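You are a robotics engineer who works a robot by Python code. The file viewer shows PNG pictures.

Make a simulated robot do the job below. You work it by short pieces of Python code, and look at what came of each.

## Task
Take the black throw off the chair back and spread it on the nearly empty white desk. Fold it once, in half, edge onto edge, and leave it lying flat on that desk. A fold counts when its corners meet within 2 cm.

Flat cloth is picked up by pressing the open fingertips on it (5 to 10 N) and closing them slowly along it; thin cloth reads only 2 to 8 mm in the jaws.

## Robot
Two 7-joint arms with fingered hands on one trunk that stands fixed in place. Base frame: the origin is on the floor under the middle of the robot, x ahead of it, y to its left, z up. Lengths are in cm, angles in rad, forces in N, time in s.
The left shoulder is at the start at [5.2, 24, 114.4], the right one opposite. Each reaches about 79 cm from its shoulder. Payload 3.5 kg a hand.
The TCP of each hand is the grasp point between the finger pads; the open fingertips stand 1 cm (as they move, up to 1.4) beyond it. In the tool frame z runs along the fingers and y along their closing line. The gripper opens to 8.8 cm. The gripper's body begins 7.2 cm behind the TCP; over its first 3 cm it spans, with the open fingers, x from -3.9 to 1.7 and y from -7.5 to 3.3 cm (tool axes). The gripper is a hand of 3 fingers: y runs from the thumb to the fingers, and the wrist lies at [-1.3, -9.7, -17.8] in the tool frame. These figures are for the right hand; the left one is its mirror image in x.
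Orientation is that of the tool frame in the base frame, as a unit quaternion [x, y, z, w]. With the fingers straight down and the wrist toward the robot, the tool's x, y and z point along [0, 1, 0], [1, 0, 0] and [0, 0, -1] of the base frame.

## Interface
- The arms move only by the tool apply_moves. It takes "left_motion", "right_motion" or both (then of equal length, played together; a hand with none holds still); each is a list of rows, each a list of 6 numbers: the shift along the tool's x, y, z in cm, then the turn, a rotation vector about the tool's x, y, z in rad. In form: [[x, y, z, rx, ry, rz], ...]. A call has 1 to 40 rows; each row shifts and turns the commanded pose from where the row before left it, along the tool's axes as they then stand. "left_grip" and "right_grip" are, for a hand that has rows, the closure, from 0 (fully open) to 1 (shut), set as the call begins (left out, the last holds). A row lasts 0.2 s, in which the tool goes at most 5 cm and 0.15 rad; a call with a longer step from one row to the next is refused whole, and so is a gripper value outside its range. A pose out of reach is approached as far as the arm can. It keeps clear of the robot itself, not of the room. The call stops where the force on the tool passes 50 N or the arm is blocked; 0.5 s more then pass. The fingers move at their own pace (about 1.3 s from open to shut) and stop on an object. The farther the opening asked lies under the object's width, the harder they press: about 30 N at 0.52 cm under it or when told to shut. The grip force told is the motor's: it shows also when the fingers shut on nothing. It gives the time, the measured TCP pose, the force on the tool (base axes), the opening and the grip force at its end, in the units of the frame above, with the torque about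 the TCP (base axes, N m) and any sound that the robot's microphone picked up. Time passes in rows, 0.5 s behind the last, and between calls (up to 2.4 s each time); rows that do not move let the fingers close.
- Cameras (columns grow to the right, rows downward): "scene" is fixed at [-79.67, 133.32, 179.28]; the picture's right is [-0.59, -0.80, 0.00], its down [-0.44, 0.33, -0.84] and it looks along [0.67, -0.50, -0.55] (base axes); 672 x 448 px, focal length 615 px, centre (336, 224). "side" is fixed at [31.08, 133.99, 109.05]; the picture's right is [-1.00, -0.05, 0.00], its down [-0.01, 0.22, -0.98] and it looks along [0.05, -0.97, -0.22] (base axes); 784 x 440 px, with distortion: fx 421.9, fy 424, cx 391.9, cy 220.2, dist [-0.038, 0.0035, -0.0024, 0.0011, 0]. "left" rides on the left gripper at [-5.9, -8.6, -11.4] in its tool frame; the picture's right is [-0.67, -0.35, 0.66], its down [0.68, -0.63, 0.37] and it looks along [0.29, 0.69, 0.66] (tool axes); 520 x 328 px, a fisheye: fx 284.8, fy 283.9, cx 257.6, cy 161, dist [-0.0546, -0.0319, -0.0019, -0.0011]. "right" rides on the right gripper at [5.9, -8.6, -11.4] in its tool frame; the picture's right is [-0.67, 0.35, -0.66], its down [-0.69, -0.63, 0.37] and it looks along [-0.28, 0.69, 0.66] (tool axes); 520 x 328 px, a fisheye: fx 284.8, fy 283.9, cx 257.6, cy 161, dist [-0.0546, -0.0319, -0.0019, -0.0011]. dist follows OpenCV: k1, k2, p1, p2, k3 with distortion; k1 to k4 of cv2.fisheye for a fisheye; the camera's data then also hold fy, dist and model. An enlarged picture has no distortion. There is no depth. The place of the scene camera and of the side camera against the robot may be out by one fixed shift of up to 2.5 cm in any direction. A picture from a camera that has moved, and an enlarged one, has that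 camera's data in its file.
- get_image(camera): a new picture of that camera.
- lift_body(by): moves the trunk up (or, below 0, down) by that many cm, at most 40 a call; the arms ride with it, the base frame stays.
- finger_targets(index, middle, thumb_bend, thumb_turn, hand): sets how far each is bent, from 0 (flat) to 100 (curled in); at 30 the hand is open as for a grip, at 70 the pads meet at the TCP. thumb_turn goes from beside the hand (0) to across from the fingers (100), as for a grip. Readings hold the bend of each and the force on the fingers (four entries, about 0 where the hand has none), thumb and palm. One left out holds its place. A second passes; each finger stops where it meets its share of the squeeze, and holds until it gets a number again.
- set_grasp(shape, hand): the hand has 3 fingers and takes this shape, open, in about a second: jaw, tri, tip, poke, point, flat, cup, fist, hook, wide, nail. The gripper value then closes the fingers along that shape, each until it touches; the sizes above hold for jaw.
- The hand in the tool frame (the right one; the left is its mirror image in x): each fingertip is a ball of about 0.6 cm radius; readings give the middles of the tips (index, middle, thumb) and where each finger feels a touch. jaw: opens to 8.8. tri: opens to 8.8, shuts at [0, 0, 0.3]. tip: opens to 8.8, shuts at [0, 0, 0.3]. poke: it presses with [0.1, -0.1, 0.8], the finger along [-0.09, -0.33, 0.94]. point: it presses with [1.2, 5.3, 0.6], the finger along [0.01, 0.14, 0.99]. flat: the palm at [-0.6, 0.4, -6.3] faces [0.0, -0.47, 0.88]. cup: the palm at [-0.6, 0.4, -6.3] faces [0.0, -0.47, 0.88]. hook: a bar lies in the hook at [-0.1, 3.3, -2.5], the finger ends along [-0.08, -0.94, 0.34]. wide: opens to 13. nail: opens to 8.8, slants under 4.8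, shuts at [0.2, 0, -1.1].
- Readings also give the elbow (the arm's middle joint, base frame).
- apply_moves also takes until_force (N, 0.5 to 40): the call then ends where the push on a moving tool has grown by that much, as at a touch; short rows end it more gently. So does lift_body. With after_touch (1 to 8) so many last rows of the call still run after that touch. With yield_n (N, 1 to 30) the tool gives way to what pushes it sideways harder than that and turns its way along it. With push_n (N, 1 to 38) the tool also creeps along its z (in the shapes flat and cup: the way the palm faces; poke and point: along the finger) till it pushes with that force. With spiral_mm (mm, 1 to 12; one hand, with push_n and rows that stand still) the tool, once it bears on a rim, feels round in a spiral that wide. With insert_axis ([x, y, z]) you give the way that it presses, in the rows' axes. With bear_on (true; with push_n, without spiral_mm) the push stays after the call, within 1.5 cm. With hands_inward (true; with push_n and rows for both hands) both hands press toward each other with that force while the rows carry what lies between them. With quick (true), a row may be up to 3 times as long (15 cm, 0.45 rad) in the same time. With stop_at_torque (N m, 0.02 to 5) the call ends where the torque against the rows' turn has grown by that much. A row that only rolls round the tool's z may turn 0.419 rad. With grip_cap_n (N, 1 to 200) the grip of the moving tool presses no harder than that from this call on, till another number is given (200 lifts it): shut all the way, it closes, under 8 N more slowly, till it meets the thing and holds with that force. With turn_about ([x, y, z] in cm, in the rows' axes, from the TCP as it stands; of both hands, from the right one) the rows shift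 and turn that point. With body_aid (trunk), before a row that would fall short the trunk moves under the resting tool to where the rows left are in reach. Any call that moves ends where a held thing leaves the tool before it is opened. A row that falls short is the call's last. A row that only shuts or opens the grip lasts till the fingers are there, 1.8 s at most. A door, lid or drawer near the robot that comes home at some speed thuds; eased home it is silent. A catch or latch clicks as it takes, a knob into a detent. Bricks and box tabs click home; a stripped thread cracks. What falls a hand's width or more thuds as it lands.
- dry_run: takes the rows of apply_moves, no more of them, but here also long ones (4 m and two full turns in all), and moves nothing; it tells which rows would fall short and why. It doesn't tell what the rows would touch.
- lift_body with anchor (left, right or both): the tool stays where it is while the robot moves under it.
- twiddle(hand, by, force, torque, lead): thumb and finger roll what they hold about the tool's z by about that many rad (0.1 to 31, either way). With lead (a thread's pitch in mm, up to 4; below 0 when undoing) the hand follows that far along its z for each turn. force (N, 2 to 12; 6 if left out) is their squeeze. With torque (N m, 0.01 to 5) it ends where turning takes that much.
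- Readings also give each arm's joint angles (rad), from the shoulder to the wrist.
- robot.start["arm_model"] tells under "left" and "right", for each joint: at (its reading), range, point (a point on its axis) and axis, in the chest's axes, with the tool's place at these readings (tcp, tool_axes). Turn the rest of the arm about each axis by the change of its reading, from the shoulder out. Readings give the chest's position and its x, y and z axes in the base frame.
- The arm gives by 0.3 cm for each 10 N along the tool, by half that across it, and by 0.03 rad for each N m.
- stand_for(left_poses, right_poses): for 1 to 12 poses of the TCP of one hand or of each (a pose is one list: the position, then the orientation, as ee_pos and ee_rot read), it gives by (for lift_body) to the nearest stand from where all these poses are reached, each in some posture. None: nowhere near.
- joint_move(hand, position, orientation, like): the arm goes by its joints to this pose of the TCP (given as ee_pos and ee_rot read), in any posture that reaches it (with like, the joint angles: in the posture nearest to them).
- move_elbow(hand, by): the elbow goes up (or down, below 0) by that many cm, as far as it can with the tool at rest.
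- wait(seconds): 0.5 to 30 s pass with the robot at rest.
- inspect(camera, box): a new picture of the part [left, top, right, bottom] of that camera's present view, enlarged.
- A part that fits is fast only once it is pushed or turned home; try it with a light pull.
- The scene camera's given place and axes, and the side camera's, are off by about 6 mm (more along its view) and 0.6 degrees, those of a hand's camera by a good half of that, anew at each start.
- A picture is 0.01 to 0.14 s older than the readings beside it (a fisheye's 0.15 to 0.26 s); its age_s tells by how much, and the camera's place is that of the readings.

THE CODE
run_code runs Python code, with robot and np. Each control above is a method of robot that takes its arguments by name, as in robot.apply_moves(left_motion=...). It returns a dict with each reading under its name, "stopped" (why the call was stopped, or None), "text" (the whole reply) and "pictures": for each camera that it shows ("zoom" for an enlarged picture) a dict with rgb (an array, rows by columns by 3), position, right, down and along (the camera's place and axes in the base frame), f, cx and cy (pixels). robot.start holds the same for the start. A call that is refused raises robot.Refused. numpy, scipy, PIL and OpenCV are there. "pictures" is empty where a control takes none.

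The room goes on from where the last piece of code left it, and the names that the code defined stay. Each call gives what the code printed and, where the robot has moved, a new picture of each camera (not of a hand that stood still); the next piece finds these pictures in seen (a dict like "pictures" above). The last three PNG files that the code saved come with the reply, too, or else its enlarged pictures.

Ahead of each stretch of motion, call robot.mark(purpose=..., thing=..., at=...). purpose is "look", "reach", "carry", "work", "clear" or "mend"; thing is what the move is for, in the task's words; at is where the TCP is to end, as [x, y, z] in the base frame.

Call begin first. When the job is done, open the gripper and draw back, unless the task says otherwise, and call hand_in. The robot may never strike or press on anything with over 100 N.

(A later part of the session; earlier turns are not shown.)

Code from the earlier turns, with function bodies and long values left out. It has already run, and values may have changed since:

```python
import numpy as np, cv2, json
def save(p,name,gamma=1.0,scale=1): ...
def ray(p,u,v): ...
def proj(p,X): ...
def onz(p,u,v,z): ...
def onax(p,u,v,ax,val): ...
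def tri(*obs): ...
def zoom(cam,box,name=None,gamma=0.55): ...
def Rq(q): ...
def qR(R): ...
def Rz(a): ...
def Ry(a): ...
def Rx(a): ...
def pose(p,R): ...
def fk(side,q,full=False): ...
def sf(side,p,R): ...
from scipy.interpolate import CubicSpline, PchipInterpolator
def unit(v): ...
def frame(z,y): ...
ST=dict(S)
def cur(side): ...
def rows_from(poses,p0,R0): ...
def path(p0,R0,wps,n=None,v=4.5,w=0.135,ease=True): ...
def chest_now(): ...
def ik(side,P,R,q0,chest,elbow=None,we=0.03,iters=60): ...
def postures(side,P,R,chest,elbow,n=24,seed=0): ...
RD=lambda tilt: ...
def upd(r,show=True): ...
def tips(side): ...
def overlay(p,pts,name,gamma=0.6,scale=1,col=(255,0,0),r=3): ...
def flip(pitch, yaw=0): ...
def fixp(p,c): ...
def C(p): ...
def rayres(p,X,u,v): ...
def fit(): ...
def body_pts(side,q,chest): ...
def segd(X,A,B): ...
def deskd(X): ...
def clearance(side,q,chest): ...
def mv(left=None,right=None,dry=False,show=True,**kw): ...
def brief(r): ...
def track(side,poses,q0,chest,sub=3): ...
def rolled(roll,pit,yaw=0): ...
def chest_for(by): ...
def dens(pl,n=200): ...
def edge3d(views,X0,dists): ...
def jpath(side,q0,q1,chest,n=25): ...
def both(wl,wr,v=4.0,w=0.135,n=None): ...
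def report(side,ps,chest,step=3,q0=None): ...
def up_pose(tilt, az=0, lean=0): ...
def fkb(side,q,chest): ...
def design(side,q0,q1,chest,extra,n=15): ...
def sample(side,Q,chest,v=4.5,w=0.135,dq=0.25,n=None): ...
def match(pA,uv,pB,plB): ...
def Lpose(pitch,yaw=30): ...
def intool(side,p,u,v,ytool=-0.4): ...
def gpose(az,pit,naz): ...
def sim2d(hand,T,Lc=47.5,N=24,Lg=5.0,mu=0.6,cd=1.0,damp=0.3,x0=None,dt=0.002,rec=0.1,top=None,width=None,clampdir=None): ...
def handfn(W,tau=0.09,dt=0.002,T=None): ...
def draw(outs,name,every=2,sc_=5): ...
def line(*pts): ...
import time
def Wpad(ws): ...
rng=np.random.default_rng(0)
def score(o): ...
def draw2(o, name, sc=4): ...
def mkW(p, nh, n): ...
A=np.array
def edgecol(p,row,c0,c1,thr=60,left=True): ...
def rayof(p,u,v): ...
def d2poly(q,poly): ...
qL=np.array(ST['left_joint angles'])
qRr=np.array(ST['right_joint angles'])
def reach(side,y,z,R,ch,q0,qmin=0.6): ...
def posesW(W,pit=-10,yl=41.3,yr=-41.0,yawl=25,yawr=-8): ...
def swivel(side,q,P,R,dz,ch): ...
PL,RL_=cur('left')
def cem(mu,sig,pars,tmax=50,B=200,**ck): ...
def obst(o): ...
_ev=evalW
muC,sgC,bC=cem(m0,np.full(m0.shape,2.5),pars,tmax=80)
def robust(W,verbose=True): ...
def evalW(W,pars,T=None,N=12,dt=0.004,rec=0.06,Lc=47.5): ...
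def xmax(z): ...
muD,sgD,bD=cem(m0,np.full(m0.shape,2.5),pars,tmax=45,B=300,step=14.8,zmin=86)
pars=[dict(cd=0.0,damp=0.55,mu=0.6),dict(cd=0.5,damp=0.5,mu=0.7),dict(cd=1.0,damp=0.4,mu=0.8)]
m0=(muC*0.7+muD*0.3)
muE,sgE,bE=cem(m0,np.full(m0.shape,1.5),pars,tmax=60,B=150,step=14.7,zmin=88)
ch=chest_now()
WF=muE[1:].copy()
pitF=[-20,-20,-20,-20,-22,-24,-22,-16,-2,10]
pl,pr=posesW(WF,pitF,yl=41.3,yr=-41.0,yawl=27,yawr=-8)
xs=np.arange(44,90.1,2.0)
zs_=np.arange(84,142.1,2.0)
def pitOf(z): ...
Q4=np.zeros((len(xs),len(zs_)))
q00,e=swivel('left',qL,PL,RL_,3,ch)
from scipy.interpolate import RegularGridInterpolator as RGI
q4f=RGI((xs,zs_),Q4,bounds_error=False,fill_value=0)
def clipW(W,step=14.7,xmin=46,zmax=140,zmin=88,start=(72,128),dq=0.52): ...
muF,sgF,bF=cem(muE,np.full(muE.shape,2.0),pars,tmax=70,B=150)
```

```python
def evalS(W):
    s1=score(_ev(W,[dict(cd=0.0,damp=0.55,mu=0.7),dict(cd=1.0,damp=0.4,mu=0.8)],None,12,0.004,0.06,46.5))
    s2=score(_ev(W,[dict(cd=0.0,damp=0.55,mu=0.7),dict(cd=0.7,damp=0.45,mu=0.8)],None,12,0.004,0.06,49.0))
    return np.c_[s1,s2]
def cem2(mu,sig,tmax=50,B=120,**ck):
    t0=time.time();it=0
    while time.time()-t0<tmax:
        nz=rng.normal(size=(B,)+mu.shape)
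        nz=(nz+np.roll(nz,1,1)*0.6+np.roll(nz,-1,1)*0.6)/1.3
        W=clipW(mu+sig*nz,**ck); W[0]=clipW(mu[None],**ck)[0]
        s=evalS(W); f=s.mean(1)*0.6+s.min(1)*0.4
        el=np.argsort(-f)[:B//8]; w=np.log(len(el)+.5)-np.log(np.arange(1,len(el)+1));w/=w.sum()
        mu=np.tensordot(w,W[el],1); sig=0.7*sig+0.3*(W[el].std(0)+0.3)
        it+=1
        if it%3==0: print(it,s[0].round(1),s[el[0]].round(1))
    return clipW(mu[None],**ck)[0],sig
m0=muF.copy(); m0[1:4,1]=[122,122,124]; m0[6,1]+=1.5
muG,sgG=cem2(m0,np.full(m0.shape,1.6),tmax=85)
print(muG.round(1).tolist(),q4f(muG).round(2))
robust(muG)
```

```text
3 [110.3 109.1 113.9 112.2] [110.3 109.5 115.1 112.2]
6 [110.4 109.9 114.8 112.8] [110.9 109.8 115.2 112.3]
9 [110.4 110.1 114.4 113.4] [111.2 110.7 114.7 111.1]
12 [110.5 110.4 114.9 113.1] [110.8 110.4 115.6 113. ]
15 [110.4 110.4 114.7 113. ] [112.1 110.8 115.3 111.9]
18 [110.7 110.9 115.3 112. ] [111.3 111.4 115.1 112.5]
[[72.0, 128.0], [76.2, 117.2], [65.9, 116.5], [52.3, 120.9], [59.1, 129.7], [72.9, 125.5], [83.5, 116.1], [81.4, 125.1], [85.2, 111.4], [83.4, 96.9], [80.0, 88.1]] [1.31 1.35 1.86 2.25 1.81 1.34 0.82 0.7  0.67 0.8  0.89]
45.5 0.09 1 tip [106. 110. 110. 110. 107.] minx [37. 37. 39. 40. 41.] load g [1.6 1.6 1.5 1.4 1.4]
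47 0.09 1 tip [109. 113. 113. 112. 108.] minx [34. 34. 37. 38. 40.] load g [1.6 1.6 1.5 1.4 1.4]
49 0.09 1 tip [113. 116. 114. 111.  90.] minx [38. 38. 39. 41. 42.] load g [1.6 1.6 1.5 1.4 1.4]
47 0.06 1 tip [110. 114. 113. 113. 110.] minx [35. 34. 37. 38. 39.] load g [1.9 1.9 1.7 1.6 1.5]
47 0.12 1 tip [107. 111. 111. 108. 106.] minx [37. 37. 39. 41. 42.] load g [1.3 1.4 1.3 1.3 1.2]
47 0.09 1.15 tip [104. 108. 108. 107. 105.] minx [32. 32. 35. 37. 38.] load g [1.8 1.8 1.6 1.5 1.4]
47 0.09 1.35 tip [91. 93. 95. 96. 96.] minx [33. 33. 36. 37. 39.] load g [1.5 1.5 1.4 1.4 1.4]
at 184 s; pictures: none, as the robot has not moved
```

```python
robot.mark(purpose='work',thing='black throw: spread it on the desk',at=[80,-40.8,88])
r=robot.move_elbow(hand='left',by=3.5); upd(r)
ch=chest_now()
WF=muG[1:].copy()
pitF=[-16,-21,-22,-22,-23,-23,-23,-18,-3,10]
pl,pr=posesW(WF,pitF,yl=40.8,yr=-40.8,yawl=27,yawr=-8)
report('left',pl,ch,1);report('right',pr,ch,1)
r=mv(left=pl,right=pr,dry=True,quick=True)
```

```text
time_s: 185.6
left_ee_pos: [72.09, 41.35, 128.08]
left_ee_rot: [-0.597, 0.379, -0.38, 0.597]
left_ft_force: [-0.2, -1.7, -0.8]
left_torque: [0.01, -0.03, -0.03]
left_grip_width: 0.0
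left_grip_force: 30.1
left_shape: jaw
left_bend: [72.0, 71.0, 71.0, 100.0]
left_finger forces: [0.1, 0.0, 0.1, 0.0, 0.0, 0.1]
left_fingertips: [[-0.48, -0.36, 0.15], [1.05, 0.17, 0.36], [0.05, -0.72, 0.28]]
left_joint angles: [2.384, 1.129, -1.468, 0.871, 1.775, -1.663, -2.004]
left_elbow: [32.2, 37.5, 122.31]
right_ee_pos: [71.74, -41.01, 128.01]
right_ee_rot: [-0.464, 0.534, -0.534, 0.464]
right_ft_force: [0.9, 1.0, -1.9]
right_torque: [-0.04, 0.04, 0.07]
right_grip_width: 0.0
right_grip_force: 29.9
right_shape: jaw
right_bend: [70.0, 71.0, 69.0, 100.0]
right_finger forces: [0.1, 0.1, 0.0, 0.0, 0.0, 0.0]
right_fingertips: [[0.52, 0.12, 0.27], [-0.95, 0.17, 0.46], [-0.13, -1.06, 0.31]]
right_joint angles: [2.054, 1.122, -0.672, 0.922, 1.6, -1.862, -2.29]
right_elbow: [34.44, -39.46, 116.85]
trunk travel left (down, up): [-12.5, 33.0]
chest position: [5.99, -0.02, 104.01]
chest axes: [[0.9584, 0.0, -0.2855], [0.0, 1.0, 0.0001], [0.2855, -0.0001, 0.9584]]
l 0 [ 76.15  40.8  117.21] [ 2.13  1.27 -1.56  1.28  1.27 -1.2  -1.58] [ 32.56  41.96 116.85] e0.00 chair 13.1 upper desk 37.9 fing
l 1 [ 65.94  40.8  116.5 ] [ 2.16  1.59 -1.57  1.85  1.17 -1.36 -1.26] [ 24.85  47.95 116.52] e0.00 chair 14.7 upper desk 37.0 fing
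l 2 [ 52.33  40.8  120.9 ] [ 2.35  1.92 -1.47  2.25  1.46 -1.65 -1.23] [ 15.56  51.28 115.33] e0.00 chair 16.4 upper desk 43.5 fing
l 3 [ 59.06  40.8  129.67] [ 2.41  1.64 -1.42  1.8   1.52 -1.64 -1.45] [ 22.07  47.96 119.17] e0.00 chair 16.0 upper desk 50.7 fing
l 4 [ 72.86  40.8  125.53] [ 2.22  1.33 -1.48  1.34  1.26 -1.27 -1.57] [ 30.47  42.88 118.69] e0.00 chair 14.2 upper desk 46.0 fing
l 5 [ 83.46  40.8  116.1 ] [ 2.03  1.01 -1.53  0.84  1.1  -0.9  -1.68] [ 37.71  36.36 114.09] e0.00 chair 10.9 upper desk 36.5 fing
l 6 [ 81.39  40.8  125.12] [ 2.18  0.99 -1.48  0.72  1.28 -1.01 -1.89] [ 36.9   34.86 117.82] e0.00 chair 12.8 upper desk 45.5 fing
l 7 [ 85.19  40.8  111.36] [ 1.98  0.91 -1.54  0.68  1.19 -0.86 -1.81] [ 39.29  34.19 112.2 ] e0.00 chair 9.7 upper desk 32.0 fing
l 8 [83.35 40.8  96.89] [ 1.82  0.93 -1.58  0.82  1.28 -0.95 -1.77] [ 39.28  36.   107.98] e0.00 chair 7.0 upper desk 17.8 fing
l 9 [79.96 40.8  88.06] [ 1.73  0.95 -1.59  0.9   1.41 -1.07 -1.8 ] [ 38.92  37.08 105.73] e0.00 chair 5.5 upper desk 9.0 fing
r 0 [ 76.15 -40.8  117.21] [ 1.57  1.23 -0.63  1.33  1.22 -1.24 -2.2 ] [ 33.15 -45.09 107.38] e0.00 chair 48.4 upper desk 37.8 fing
r 1 [ 65.94 -40.8  116.5 ] [ 1.27  1.59 -0.5   1.85  1.2  -1.18 -1.87] [ 23.67 -51.25 108.49] e0.00 chair 50.2 upper desk 36.9 fing
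r 2 [ 52.33 -40.8  120.9 ] [ 1.18  2.32 -0.53  2.21  1.42 -0.77 -1.73] [  6.33 -48.46 120.42] e0.00 chair 51.4 upper desk 43.5 fing
r 3 [ 59.06 -40.8  129.67] [ 0.43  2.3   0.27  1.7   1.75 -0.84 -2.03] [ 13.38 -46.11 123.57] e0.00 chair 51.1 upper desk 50.6 fing
r 4 [ 72.86 -40.8  125.53] [-0.34  2.57  0.61  1.18  1.81 -0.46 -2.21] [ 24.53 -39.86 123.97] e0.57 chair 49.7 upper desk 45.7 fing
r 5 [ 83.46 -40.8  116.1 ] [-0.98  2.57  1.16  0.69  1.71 -0.39 -2.4 ] [ 30.56 -41.27 115.12] e15.21 chair 49.4 upper desk 37.8 fing
r 6 [ 81.39 -40.8  125.12] [-0.8   2.57  1.15  0.72  1.87 -0.57 -2.51] [ 29.35 -40.44 118.33] e11.13 chair 49.4 upper desk 45.0 fing
r 7 [ 85.19 -40.8  111.36] [-0.98  2.57  1.01  0.74  1.79 -0.37 -2.4 ] [ 30.52 -41.49 114.85] e16.74 chair 49.4 upper desk 33.6 fing
r 8 [ 83.35 -40.8   96.89] [-1.15  2.57  1.15  0.75  1.86 -0.49 -2.47] [ 31.12 -42.16 111.96] e17.82 chair 49.4 upper desk 24.5 fing
r 9 [ 79.96 -40.8   88.06] [-1.15  2.57  1.02  0.83  2.06 -0.56 -2.52] [ 31.04 -42.38 111.65] e17.24 chair 49.4 upper desk 17.2 fing
every row is in reach
left fingertips at the last pose, as now bent (base frame): [[79.8, 40.9, 88.3], [80.6, 39.6, 87.7], [80.3, 40.5, 88.6]]
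right fingertips at the last pose, as now bent (base frame): [[80.2, -41.0, 88.0], [80.6, -39.6, 87.9], [80.5, -40.4, 89.1]]
at 186 s; pictures: scene, left, side
```

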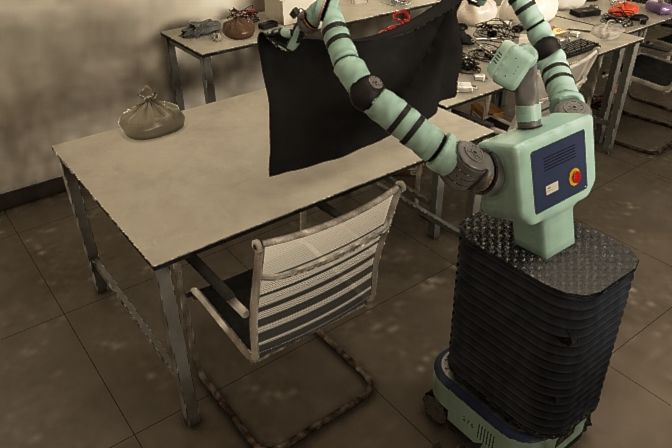

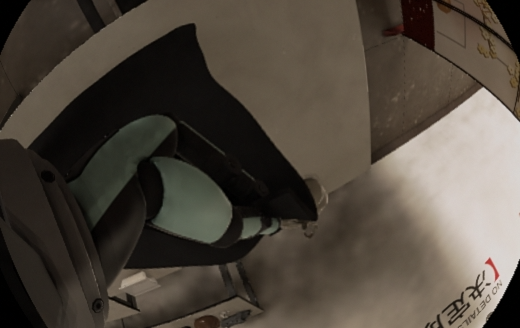

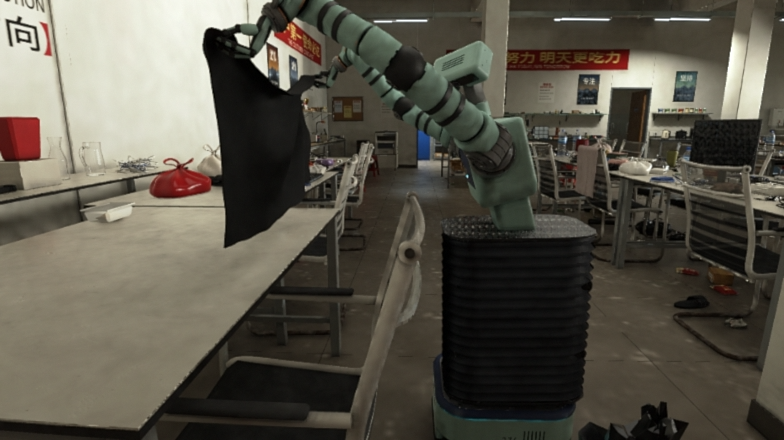

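```python
PR,RR_=cur('right');qRr=np.array(ST['right_joint angles'])
for dz in [3,5]:
    q0,e=swivel('right',qRr,PR,RR_,dz,ch);print('swivel',dz,q0.round(2),e.round(1))
    report('right',pr,ch,1,q0=q0)
```

```text
swivel 3 [ 2.25  1.23 -1.2   0.94  1.84 -1.62 -2.32] [ 31.9 -40.8 120.1]
r 0 [ 76.15 -40.8  117.21] [ 1.9   1.38 -1.23  1.34  1.34 -0.98 -2.1 ] [ 30.65 -45.8  113.4 ] e0.00 chair 48.9 upper desk 37.8 fing
r 1 [ 65.94 -40.8  116.5 ] [ 1.82  1.72 -1.21  1.87  1.16 -0.98 -1.76] [ 21.61 -50.82 113.66] e0.00 chair 50.4 upper desk 36.9 fing
r 2 [ 52.33 -40.8  120.9 ] [ 1.94  2.11 -1.11  2.24  1.45 -1.1  -1.78] [  9.82 -52.14 114.29] e0.00 chair 51.4 upper desk 43.5 fing
r 3 [ 59.06 -40.8  129.67] [ 2.01  1.76 -0.97  1.82  1.59 -1.35 -1.95] [ 19.93 -50.62 115.75] e0.00 chair 50.6 upper desk 50.6 fing
r 4 [ 72.86 -40.8  125.53] [ 1.92  1.42 -1.05  1.39  1.32 -1.08 -2.1 ] [ 29.37 -46.45 114.32] e0.00 chair 49.2 upper desk 45.8 fing
r 5 [ 83.46 -40.8  116.1 ] [ 1.82  1.12 -1.12  0.94  1.16 -0.73 -2.29] [ 36.23 -40.86 110.42] e0.00 chair 47.6 upper desk 36.4 fing
r 6 [ 81.39 -40.8  125.12] [ 1.99  1.11 -1.09  0.84  1.34 -0.9  -2.43] [ 35.88 -39.49 114.58] e0.00 chair 47.6 upper desk 45.2 upper
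r 7 [ 85.19 -40.8  111.36] [ 1.8   1.04 -1.15  0.81  1.25 -0.72 -2.4 ] [ 37.59 -39.17 109.27] e0.00 chair 47.1 upper desk 31.8 fing
r 8 [ 83.35 -40.8   96.89] [ 1.63  1.06 -1.2   0.93  1.33 -0.81 -2.33] [ 36.96 -40.79 105.15] e0.00 chair 47.3 upper desk 17.8 fing
r 9 [ 79.96 -40.8   88.06] [ 1.54  1.07 -1.23  1.    1.45 -0.95 -2.32] [ 36.24 -41.76 103.18] e0.00 chair 47.4 upper desk 9.0 fing
swivel 5 [ 2.4   1.25 -1.52  0.94  1.97 -1.49 -2.36] [ 30.5 -40.6 122. ]
r 0 [ 76.15 -40.8  117.21] [ 2.13  1.4  -1.59  1.34  1.38 -0.84 -2.06] [ 29.7  -45.25 116.4 ] e0.00 chair 49.1 upper desk 37.8 fing
r 1 [ 65.94 -40.8  116.5 ] [ 2.14  1.74 -1.58  1.88  1.13 -0.92 -1.72] [ 21.06 -50.42 115.36] e0.00 chair 50.5 upper desk 36.9 fing
r 2 [ 52.33 -40.8  120.9 ] [ 2.32  2.09 -1.46  2.25  1.44 -1.18 -1.79] [ 10.83 -52.65 112.79] e0.00 chair 51.4 upper desk 43.5 fing
r 3 [ 59.06 -40.8  129.67] [ 2.37  1.78 -1.39  1.83  1.58 -1.28 -1.95] [ 18.77 -50.43 117.07] e0.00 chair 50.7 upper desk 50.6 fing
r 4 [ 72.86 -40.8  125.53] [ 2.2   1.47 -1.48  1.4   1.36 -0.92 -2.06] [ 27.67 -46.13 117.64] e0.00 chair 49.4 upper desk 45.8 fing
r 5 [ 83.46 -40.8  116.1 ] [ 2.    1.15 -1.54  0.94  1.27 -0.58 -2.19] [ 35.44 -40.53 113.83] e0.00 chair 47.7 upper desk 36.4 fing
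r 6 [ 81.39 -40.8  125.12] [ 2.16  1.14 -1.51  0.85  1.52 -0.75 -2.4 ] [ 34.63 -39.35 117.48] e0.00 chair 47.8 upper desk 45.4 fing
r 7 [ 85.19 -40.8  111.36] [ 1.97  1.07 -1.59  0.82  1.43 -0.56 -2.33] [ 37.08 -38.79 112.42] e0.00 chair 47.2 upper desk 31.8 fing
r 8 [ 83.35 -40.8   96.89] [ 1.83  1.08 -1.65  0.93  1.5  -0.63 -2.29] [ 37.06 -40.1  108.89] e0.00 chair 47.3 upper desk 17.8 fing
r 9 [ 79.96 -40.8   88.06] [ 1.75  1.09 -1.68  1.    1.63 -0.76 -2.31] [ 36.74 -40.92 107.08] e0.00 chair 47.4 upper desk 9.0 fing
at 186 s; pictures: none, as the robot has not moved
```

```python
r=robot.move_elbow(hand='right',by=4.0); upd(r,False); print(r['right_joint angles'],r['right_elbow'])
ch=chest_now()
tr_=track('right',pr,np.array(ST['right_joint angles']),ch)
Qs=np.array([t[0] for t in tr_]); ok=max(t[1] for t in tr_)<0.01 and np.abs(np.diff(Qs,axis=0)).max()<0.62
print(ok,np.abs(np.diff(Qs,axis=0)).max())
if ok:
    t_before=robot.wait(seconds=0.5)['time_s']
    r=mv(left=pl,right=pr,quick=True)
    print('duration',r['time_s']-t_before)
    zs=C(zoom('side',[60,130,360,310],'z_s.png',gamma=0.6))
    zc=C(zoom('scene',[150,50,490,270],'z_c.png',gamma=0.6))
```

```text
[2.332, 1.241, -1.328, 0.927, 1.901, -1.581, -2.339] [30.76, -40.46, 120.67]
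True 0.5306436803526653
t 191.3 stopped None
left [79.55, 40.41, 88.01] [0.631, -0.42, 0.32, -0.568] F [0.4, -0.5, 0.4] w 0.0 gf 30.0 ff [0.0, 0.0, 0.0, 0.1, 0.0, 0.0] 
    q [1.763, 0.988, -1.635, 0.991, 1.4, -1.077, -1.74] elbow [38.34, 38.32, 106.33]
right [80.09, -40.3, 88.24] [-0.506, 0.576, -0.49, 0.416] F [-0.5, 1.0, -0.4] w 0.0 gf 29.5 ff [0.1, 0.0, 0.1, 0.0, 0.0, 0.0] 
    q [1.63, 1.105, -1.393, 1.042, 1.51, -0.902, -2.271] elbow [35.78, -41.64, 105.25]
{"left joints allow a turn about the tool's z of": [3.142, -6.283], "right joints allow a turn about the tool's z of": [5.236, -3.665]}
chest [6.15, 0.02, 103.81] [-12.5, 33.0]
duration 3.1000000000000227
at 192 s; pictures: scene, right, left, side, z_s.png, z_c.png
```

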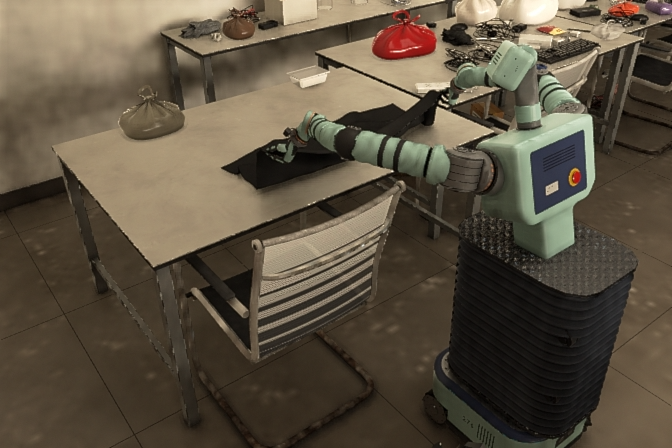

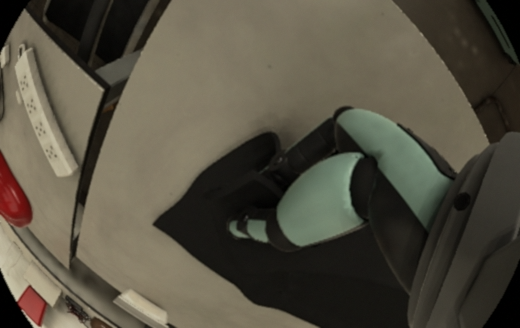

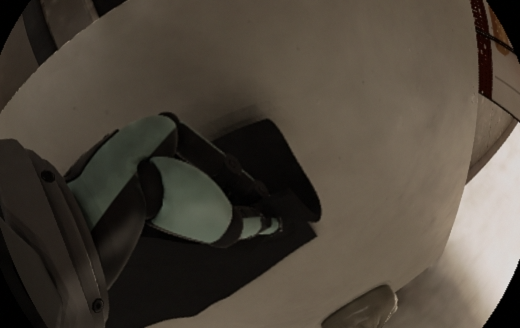

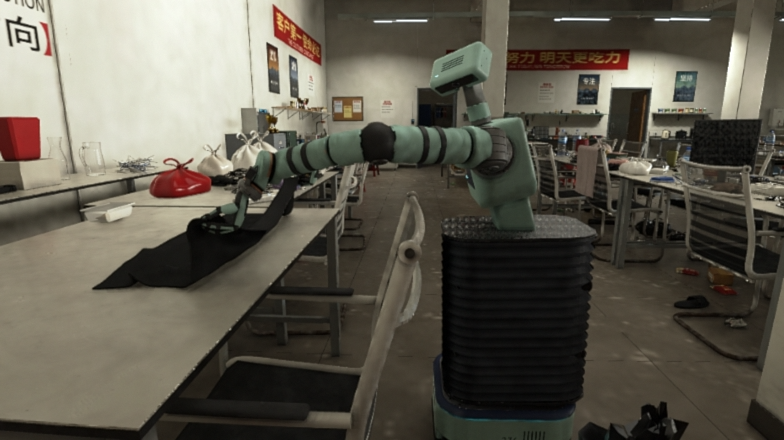

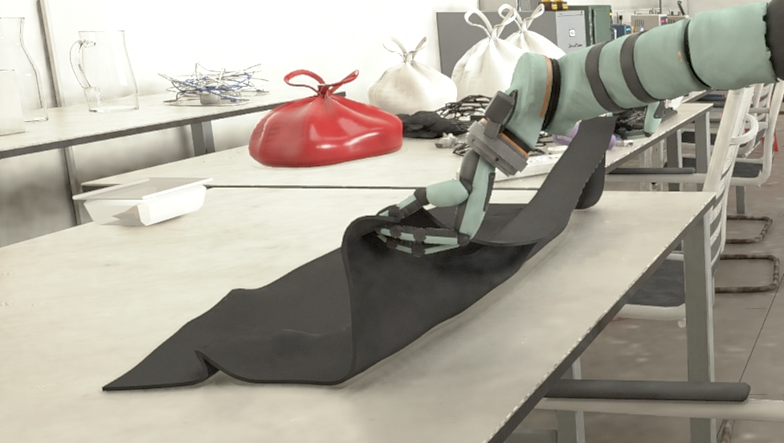

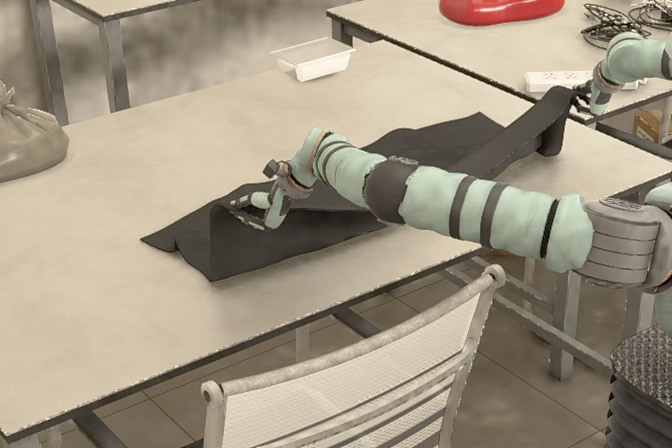

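```python
print('FR',onz(zs,104,387,73.2),onz(zc,141,239,73.2),tri((zs,104,387),(zc,141,239)))
print('RR',onz(zc,480,113,73.2))
pr_=seen['right'];print('RR r',onz(pr_,153,225,73.2))
for u,v in [(240,185),(365,147),(400,128),(440,122)]: print(onz(zc,u,v,73.2).round(1))
for u,v in [(180,330),(235,290),(290,275),(335,250)]: print('s',onz(zs,u,v,73.2).round(1))
zl=zoom('left',[190,130,350,290],'z_l.png',gamma=0.45)
zr=zoom('right',[130,110,330,310],'z_r.png',gamma=0.45)
```

```text
FR [106.17  45.25  73.2 ] [105.79  45.92  73.2 ] (array([105.37,  46.14,  73.52]), [0.07, 0.07])
RR [112.65 -44.06  73.2 ]
RR r [111.53 -42.75  73.2 ]
[114.2  19.   73.2]
[113.6 -12.1  73.2]
[117.1 -24.4  73.2]
[114.2 -33.6  73.2]
s [110.7  28.4  73.2]
s [114.7  12.6  73.2]
s [111.8   5.2  73.2]
s [113.3  -8.5  73.2]
at 193 s; pictures: z_l.png, z_r.png
```

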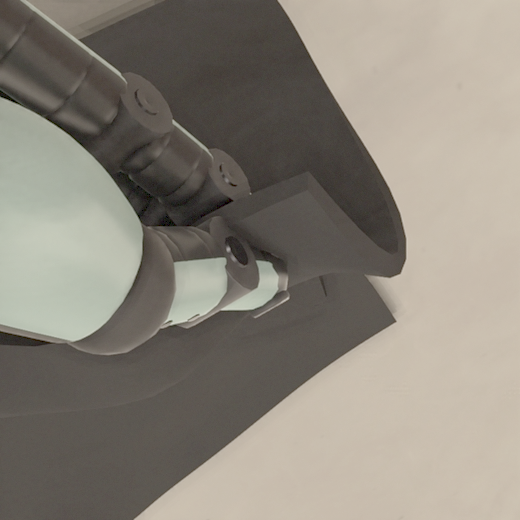

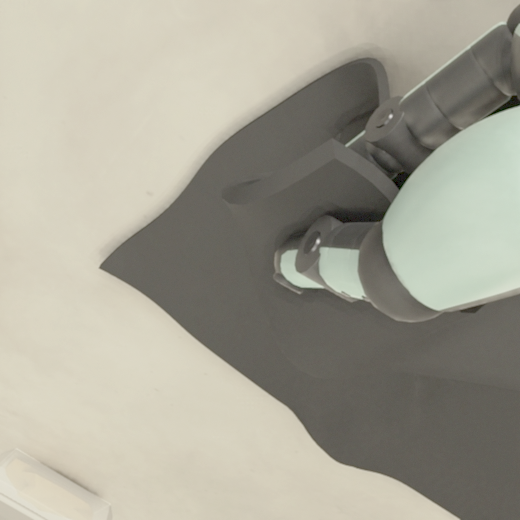

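```python
ch=chest_now()
wl=[(A([73.0,41.5,83.5]),Lpose(14,30)),(A([67.0,42.5,78.0]),Lpose(16,32)),(A([64.0,42.8,74.8]),Lpose(16,33))]
wr=[(A([73.5,-40.8,83.5]),Lpose(14,-4)),(A([67.8,-41.3,78.0]),Lpose(16,0)),(A([65.2,-41.4,74.9]),Lpose(16,2))]
pl,pr=both(wl,wr,v=2.5)
print(len(pl),[round(float(np.linalg.norm(a[0]-b[0])),1) for a,b in zip(pl,pr)])
report('left',pl,ch,2);report('right',pr,ch,2)
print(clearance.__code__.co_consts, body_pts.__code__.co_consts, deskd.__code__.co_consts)
```

```text
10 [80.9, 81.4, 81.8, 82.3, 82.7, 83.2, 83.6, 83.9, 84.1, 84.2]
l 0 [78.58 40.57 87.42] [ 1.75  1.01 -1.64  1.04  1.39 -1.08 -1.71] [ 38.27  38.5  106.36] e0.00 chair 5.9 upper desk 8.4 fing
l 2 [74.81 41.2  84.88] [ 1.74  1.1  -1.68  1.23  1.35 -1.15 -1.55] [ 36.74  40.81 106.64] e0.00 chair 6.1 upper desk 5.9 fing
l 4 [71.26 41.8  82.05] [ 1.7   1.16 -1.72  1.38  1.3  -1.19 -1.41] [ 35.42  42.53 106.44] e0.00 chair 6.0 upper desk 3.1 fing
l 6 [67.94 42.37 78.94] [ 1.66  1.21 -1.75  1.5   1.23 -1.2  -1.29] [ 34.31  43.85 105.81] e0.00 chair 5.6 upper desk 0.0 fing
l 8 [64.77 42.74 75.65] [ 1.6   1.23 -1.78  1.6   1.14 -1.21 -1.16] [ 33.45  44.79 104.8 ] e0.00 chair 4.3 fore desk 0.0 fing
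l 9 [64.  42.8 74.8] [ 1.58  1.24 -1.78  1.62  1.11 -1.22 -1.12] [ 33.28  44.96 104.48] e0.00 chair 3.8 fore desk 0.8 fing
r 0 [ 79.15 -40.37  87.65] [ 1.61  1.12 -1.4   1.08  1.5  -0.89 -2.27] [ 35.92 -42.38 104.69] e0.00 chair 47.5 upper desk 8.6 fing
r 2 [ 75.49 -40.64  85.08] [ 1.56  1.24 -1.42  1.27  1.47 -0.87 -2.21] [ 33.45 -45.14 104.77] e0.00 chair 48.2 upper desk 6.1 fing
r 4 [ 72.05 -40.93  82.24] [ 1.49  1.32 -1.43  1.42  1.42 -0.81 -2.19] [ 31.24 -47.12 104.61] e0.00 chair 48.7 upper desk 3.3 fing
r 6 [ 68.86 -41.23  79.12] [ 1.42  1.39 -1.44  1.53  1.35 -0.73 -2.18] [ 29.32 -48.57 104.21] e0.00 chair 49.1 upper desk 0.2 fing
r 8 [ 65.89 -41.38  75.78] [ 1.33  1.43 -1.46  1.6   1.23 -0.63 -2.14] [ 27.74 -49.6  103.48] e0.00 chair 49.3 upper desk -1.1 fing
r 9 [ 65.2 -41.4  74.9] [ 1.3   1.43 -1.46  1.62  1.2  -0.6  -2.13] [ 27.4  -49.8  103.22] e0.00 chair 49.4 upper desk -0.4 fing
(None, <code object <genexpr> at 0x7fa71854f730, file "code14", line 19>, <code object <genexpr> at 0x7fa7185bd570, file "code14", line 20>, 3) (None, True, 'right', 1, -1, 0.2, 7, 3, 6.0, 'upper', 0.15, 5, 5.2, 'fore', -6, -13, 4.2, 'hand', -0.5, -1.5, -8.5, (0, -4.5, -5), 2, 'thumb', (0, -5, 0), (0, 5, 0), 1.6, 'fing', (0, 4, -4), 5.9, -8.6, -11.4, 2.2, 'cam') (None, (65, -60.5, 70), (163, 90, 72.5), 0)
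at 193 s; pictures: none, as the robot has not moved
```

```python
wl=[(A([73.0,41.5,83.8]),Lpose(16,30)),(A([67.0,42.5,78.2]),Lpose(21,32)),(A([64.0,42.8,74.9]),Lpose(22,33))]
wr=[(A([73.5,-40.8,83.8]),Lpose(16,-4)),(A([67.8,-41.3,78.2]),Lpose(21,-1)),(A([65.2,-41.4,75.0]),Lpose(22,0))]
pl,pr=both(wl,wr,v=2.5)
pl+= [pl[-1]]*3; pr+=[pr[-1]]*3
report('left',pl,ch,20)
robot.mark(purpose='work',thing='black throw: spread it on the desk',at=[65.2,-41.4,75.0])
r=mv(left=pl,right=pr)
zs=C(zoom('side',[60,150,360,320],'z_s.png',gamma=0.6))
zc=C(zoom('scene',[180,60,490,250],'z_c.png',gamma=0.6))
```

```text
l 0 [78.55 40.58 87.47] [ 1.75  1.01 -1.64  1.03  1.4  -1.09 -1.71] [ 38.28  38.48 106.4 ] e0.00 chair 5.9 upper desk 8.5 fing
l 12 [64.  42.8 74.9] [ 1.61  1.22 -1.79  1.57  1.27 -1.25 -1.26] [ 33.81  44.42 104.93] e0.00 chair 4.8 fore desk 1.3 fing
t 196.6 stopped None
left [64.3, 42.95, 75.1] [0.673, -0.451, 0.21, -0.547] F [-0.4, -0.5, -0.1] w 0.0 gf 30.6 ff [0.0, 0.1, 0.1, 0.0, 0.1, 0.0] 
    q [1.611, 1.215, -1.777, 1.559, 1.281, -1.26, -1.265] elbow [33.49, 44.6, 105.02]
right [65.1, -41.7, 74.93] [0.586, -0.586, 0.396, -0.396] F [0.2, 1.5, -0.1] w 0.0 gf 29.7 ff [0.1, 0.1, 0.0, 0.0, 0.1, 0.1] 
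    q [1.328, 1.414, -1.433, 1.578, 1.408, -0.75, -2.222] elbow [27.72, -49.31, 103.7]
{'left_mean force': [0.42, -0.7, -0.18], 'right_mean force': [0.34, 0.28, -0.48], "left joints allow a turn about the tool's z of": [3.316, -3.142], "right joints allow a turn about the tool's z of": [4.363, -3.84]}
chest [6.01, 0.0, 103.92] [-12.5, 33.0]
at 197 s; pictures: scene, right, left, side, z_s.png, z_c.png
```

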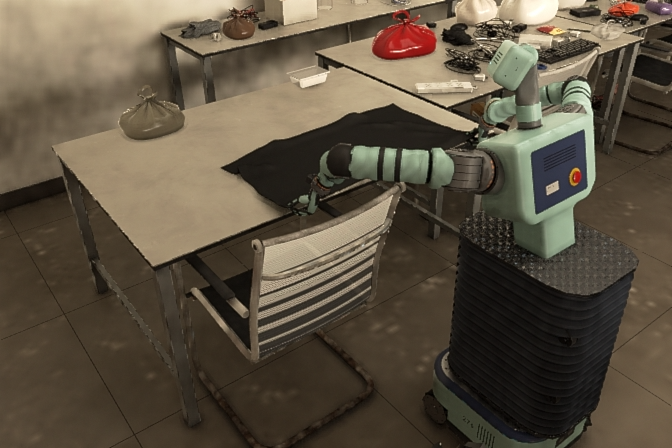

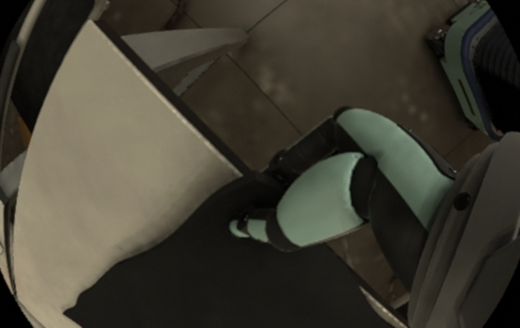

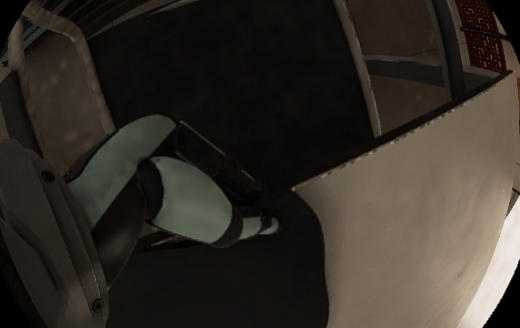

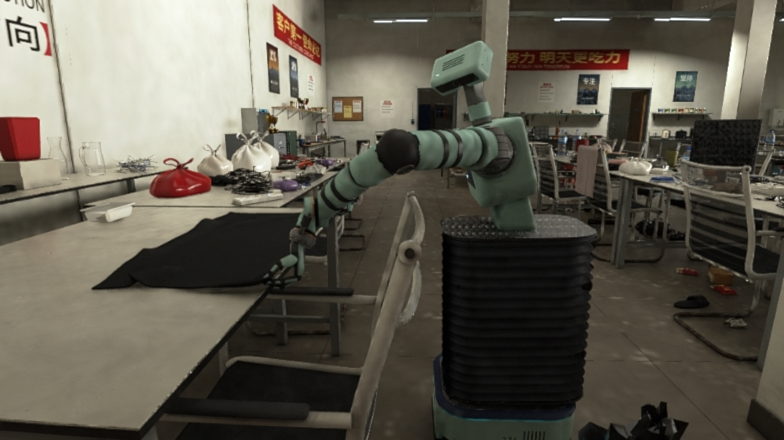

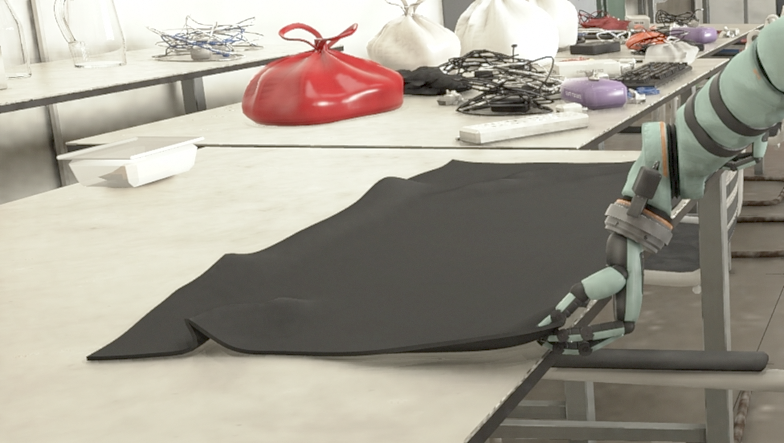

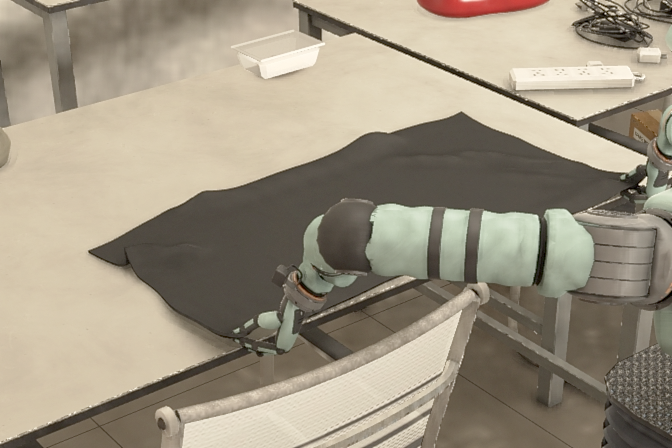

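```python
for nm,(u,v) in dict(FR=(89,251),RR=(463,113)).items(): print(nm,onz(zc,u,v,73.2).round(1))
print('left edge',[onz(zs,u,v,73.0).round(1).tolist() for u,v in [(88,358),(180,355),(240,352),(320,355),(400,351)]])
print('right edge',[onz(zc,u,v,73.2).round(1).tolist() for u,v in [(490,128),(530,143),(570,163),(610,172)]])
z1=C(zoom('side',[85,255,185,305],'z_s.png',gamma=0.4))
z2=C(zoom('scene',[210,145,280,195],'z_c.png',gamma=0.4))
z3=zoom('left',[190,130,380,328],'z_l.png',gamma=0.4)
```

```text
FR [106.   46.   73.2]
RR [112.5 -44.4  73.2]
left edge [[106.4, 45.2, 73.0], [98.5, 44.0, 73.0], [93.4, 43.0, 73.0], [85.6, 43.3, 73.0], [78.7, 42.0, 73.0]]
right edge [[103.2, -43.4, 73.2], [92.8, -44.6, 73.2], [81.3, -44.0, 73.2], [73.8, -47.0, 73.2]]
at 197 s; pictures: z_s.png, z_c.png, z_l.png
```

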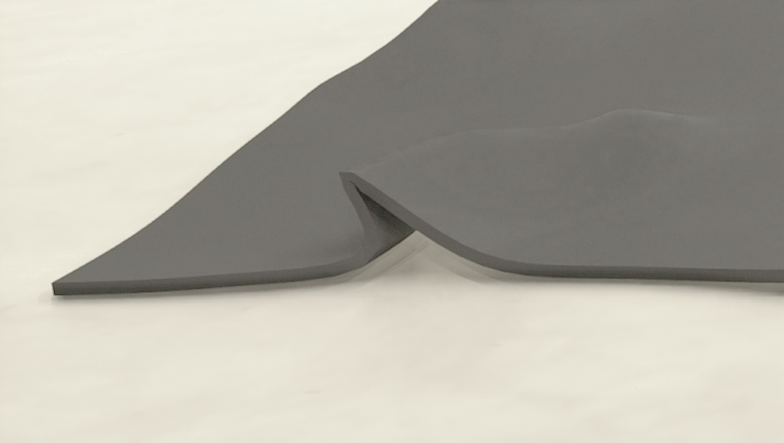

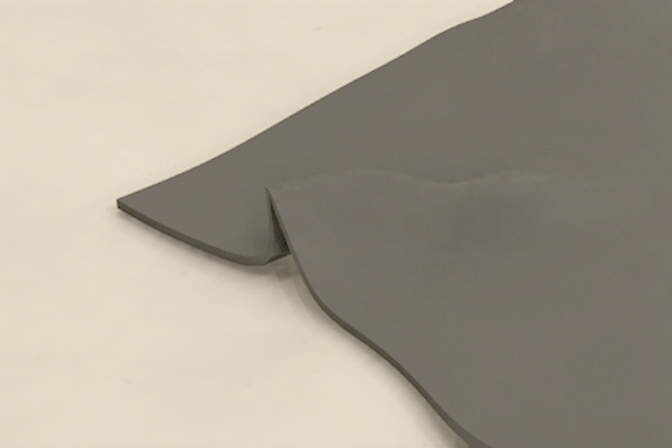

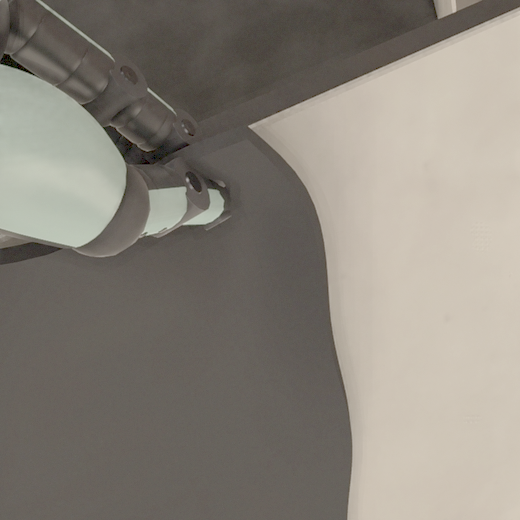

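```python
ch=chest_now()
wl=[(A([61.2,43.0,74.3]),Lpose(24,33))]
wr=[(A([64.6,-41.7,74.4]),Lpose(22,0))]
pl,pr=both(wl,wr,v=1.2)
pl+= [pl[-1]]*3; pr+=[pr[-1]]*3
report('left',pl,ch,20)
robot.mark(purpose='work',thing='black throw: spread it on the desk',at=[61.2,43.0,74.3])
r=mv(left=pl,right=pr)
zs=C(zoom('side',[60,150,360,320],'z_s.png',gamma=0.6))
zc=C(zoom('scene',[180,60,490,250],'z_c.png',gamma=0.6))
```

```text
l 0 [63.78 42.96 74.97] [ 1.6   1.22 -1.78  1.56  1.28 -1.25 -1.27] [ 33.64  44.44 104.97] e0.00 chair 4.7 fore desk 1.5 fing
l 6 [61.2 43.  74.3] [ 1.6   1.27 -1.8   1.66  1.27 -1.28 -1.22] [ 32.57  45.45 105.32] e0.00 chair 3.9 fore desk 4.2 fing
t 198.3 stopped None
left [61.17, 43.06, 74.18] [0.678, -0.458, 0.201, -0.538] F [1.8, -1.0, 0.3] w 0.0 gf 30.3 ff [0.0, 0.1, 0.0, 0.0, 0.1, 0.1] 
    q [1.595, 1.269, -1.789, 1.669, 1.272, -1.288, -1.215] elbow [32.26, 45.7, 105.53]
right [64.69, -41.6, 74.48] [0.586, -0.586, 0.396, -0.396] F [0.2, 0.0, -0.3] w 0.0 gf 30.5 ff [0.1, 0.1, 0.1, 0.0, 0.1, 0.0] 
    q [1.314, 1.417, -1.433, 1.59, 1.381, -0.738, -2.203] elbow [27.44, -49.24, 103.53]
{'left_mean force': [1.13, -0.77, -0.09], 'right_mean force': [0.53, 0.19, 0.04], "left joints allow a turn about the tool's z of": [3.316, -5.236], "right joints allow a turn about the tool's z of": [4.363, -3.84]}
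chest [6.01, 0.0, 103.92] [-12.5, 33.0]
at 198 s; pictures: scene, right, left, side, z_s.png, z_c.png
```

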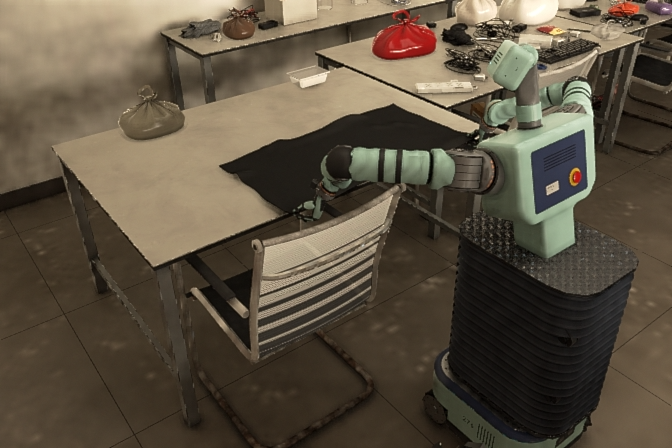

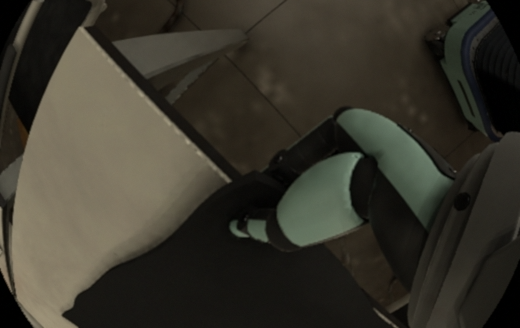

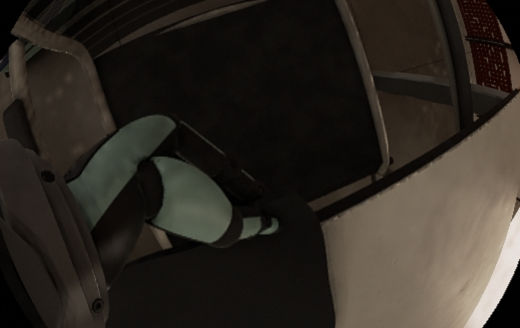

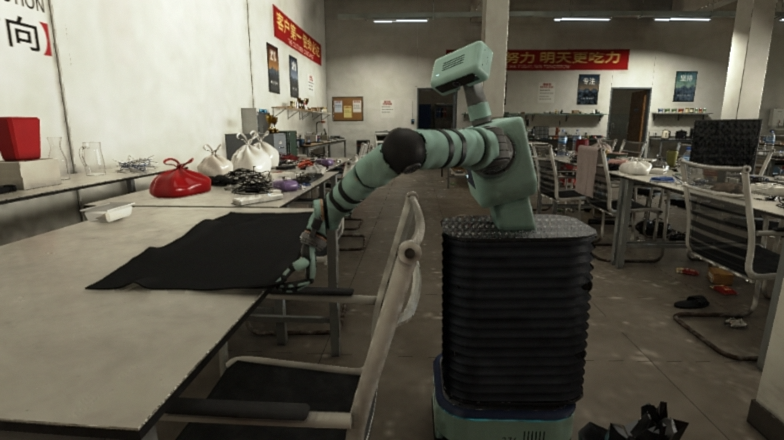

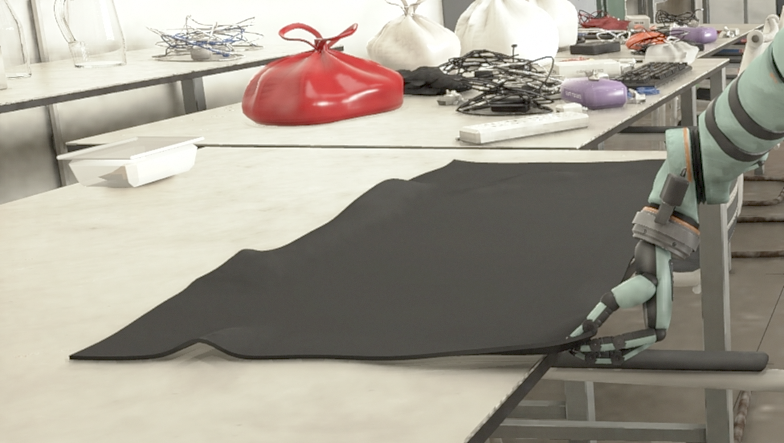

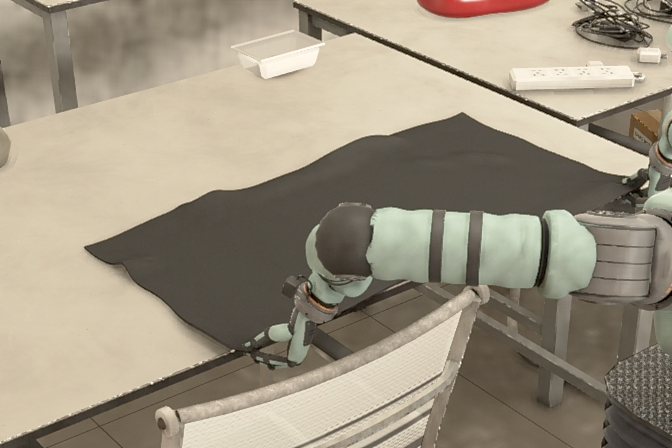

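```python
print('FR',onz(zc,85,246,73.2).round(1),'RR',onz(zc,463,113,73.2).round(1))
def rowsXZ(wps,v=3.0):
    wps=A(wps,float);s=np.r_[0,np.cumsum(np.linalg.norm(np.diff(wps,axis=0),axis=1))]
    n=int(np.ceil(s[-1]/v));f=PchipInterpolator(s,wps)
    return f(np.linspace(0,s[-1],n+1))
cands=[[(65,122),(68,119),(76,113),(83,103),(84,92),(81,85),(75,80),(69.5,76)],
       [(65,122),(67,118),(73,111),(81,101),(83,91),(80,84),(75,80),(69.5,76)],
       [(63,122),(69,119),(79,115),(83,105),(84,92),(81,85),(75,80),(69.5,76)],
       [(66,122),(68,118),(72,111),(78,101),(80,91),(78,84),(74,80),(69.5,76)]]
P_=[dict(Lg=5,mu=0.9),dict(Lg=3.5,mu=0.9),dict(Lg=5,mu=0.6)]
W=Wpad([rowsXZ(c) for c in cands]);print(W.shape)
o=_ev(W,P_,T=W.shape[1]*0.2+1,N=24,dt=0.002,rec=0.3,Lc=47.5)
print('hem',o[-1,:,:,-1,0].round(1)); print('max heel',o[...,0].max((0,-1)).round(1)); print('end heel',o[-1,...,0].max(-1).round(1)); print('top z',o[-1,:,:,8:,1].max(-1).round(1))
draw2(np.concatenate([o[:,0,:2],o[:,3,:2]],1),'s1.png')
```

```text
FR [108.   45.6  73.2] RR [112.5 -44.4  73.2]
(4, 23, 2)
hem [[61.8 63.1 60.9]
 [61.8 63.2 63.4]
 [64.4 65.2 64.6]
 [61.3 63.3 62.4]]
max heel [[92.3 92.6 91.2]
 [88.4 90.3 86.8]
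 [93.8 93.8 93.9]
 [88.8 89.3 87.2]]
end heel [[87.7 88.2 86.4]
 [84.5 86.1 82.4]
 [88.6 89.5 88.7]
 [85.6 86.  83.4]]
top z [[77.3 75.9 77.2]
 [75.8 75.9 73.8]
 [77.1 75.8 77.1]
 [76.8 75.9 74.9]]
at 198 s; pictures: s1.png
```

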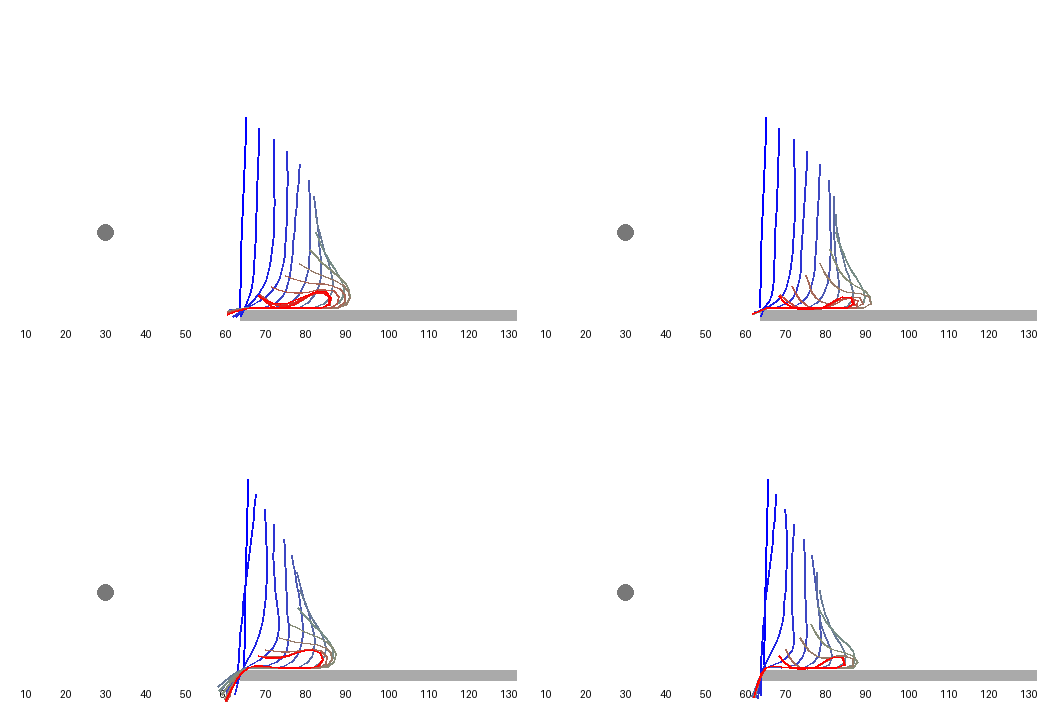

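```python
ch=chest_now()
wl=[(A([61.8,42.8,82]),Lpose(24,33)),(A([64.5,42.4,100]),Lpose(24,33)),(A([66.0,42.3,114]),Lpose(22,33)),(A([66.3,42.3,123.5]),Lpose(20,33))]
wr=[(A([64.3,-41.7,82]),Lpose(22,0)),(A([64.8,-41.9,100]),Lpose(22,1)),(A([65.5,-42.0,114]),Lpose(22,2)),(A([65.6,-42.0,123.5]),Lpose(20,2))]
pl,pr=both(wl,wr,v=3.0)
print(len(pl),[round(float(np.linalg.norm(a[0]-b[0])),1) for a,b in zip(pl,pr)])
report('left',pl,ch,4);report('right',pr,ch,4)
```

```text
18 [84.7, 84.6, 84.6, 84.5, 84.4, 84.4, 84.4, 84.3, 84.3, 84.3, 84.3, 84.3, 84.3, 84.3, 84.3, 84.3, 84.3, 84.3]
l 0 [61.26 43.01 75.64] [ 1.62  1.29 -1.78  1.68  1.3  -1.3  -1.23] [ 32.25  45.7  105.98] e0.00 chair 4.4 fore desk 4.2 fing
l 4 [62.48 42.66 87.25] [ 1.84  1.4  -1.73  1.74  1.57 -1.5  -1.36] [ 30.37  46.38 111.1 ] e0.00 chair 10.3 fore desk 9.5 fing
l 8 [64.34 42.41 98.78] [ 2.04  1.4  -1.66  1.61  1.83 -1.73 -1.48] [ 30.04  45.32 114.86] e0.00 chair 12.7 upper desk 20.3 fing
l 12 [ 65.74  42.31 110.37] [ 2.23  1.33 -1.61  1.37  2.01 -1.95 -1.59] [ 30.68  42.88 118.38] e0.00 chair 14.1 upper desk 31.7 fing
l 16 [ 66.29  42.3  122.04] [ 2.4   1.17 -1.57  0.98  2.09 -2.13 -1.73] [ 32.    38.21 122.26] e0.00 chair 15.0 upper desk 43.3 fing
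l 17 [ 66.3  42.3 123.5] [ 2.42  1.14 -1.56  0.91  2.09 -2.15 -1.76] [ 32.22  37.32 122.79] e0.00 chair 15.1 upper desk 44.7 fing
r 0 [ 64.58 -41.62  75.92] [ 1.34  1.44 -1.43  1.61  1.41 -0.77 -2.2 ] [ 27.54 -49.66 104.01] e0.00 chair 49.5 upper desk 0.7 fing
r 4 [ 64.37 -41.77  87.45] [ 1.53  1.58 -1.37  1.71  1.7  -1.02 -2.27] [ 25.17 -50.49 108.92] e0.00 chair 49.9 upper desk 9.0 fing
r 8 [ 64.76 -41.89  98.99] [ 1.74  1.62 -1.29  1.62  1.98 -1.35 -2.31] [ 24.76 -49.99 111.97] e0.00 chair 49.9 upper desk 20.4 fing
r 12 [ 65.38 -41.99 110.52] [ 1.98  1.52 -1.23  1.38  2.19 -1.72 -2.3 ] [ 26.89 -47.85 114.91] e0.00 chair 49.6 upper desk 31.8 fing
r 16 [ 65.6  -42.   122.06] [ 2.25  1.34 -1.22  0.98  2.3  -2.05 -2.3 ] [ 29.82 -43.26 119.47] e0.00 chair 48.9 upper desk 43.3 fing
r 17 [ 65.6 -42.  123.5] [ 2.28  1.3  -1.22  0.92  2.3  -2.09 -2.31] [ 30.18 -42.37 120.23] e0.00 chair 48.7 upper desk 44.7 fing
at 198 s; pictures: none, as the robot has not moved
```

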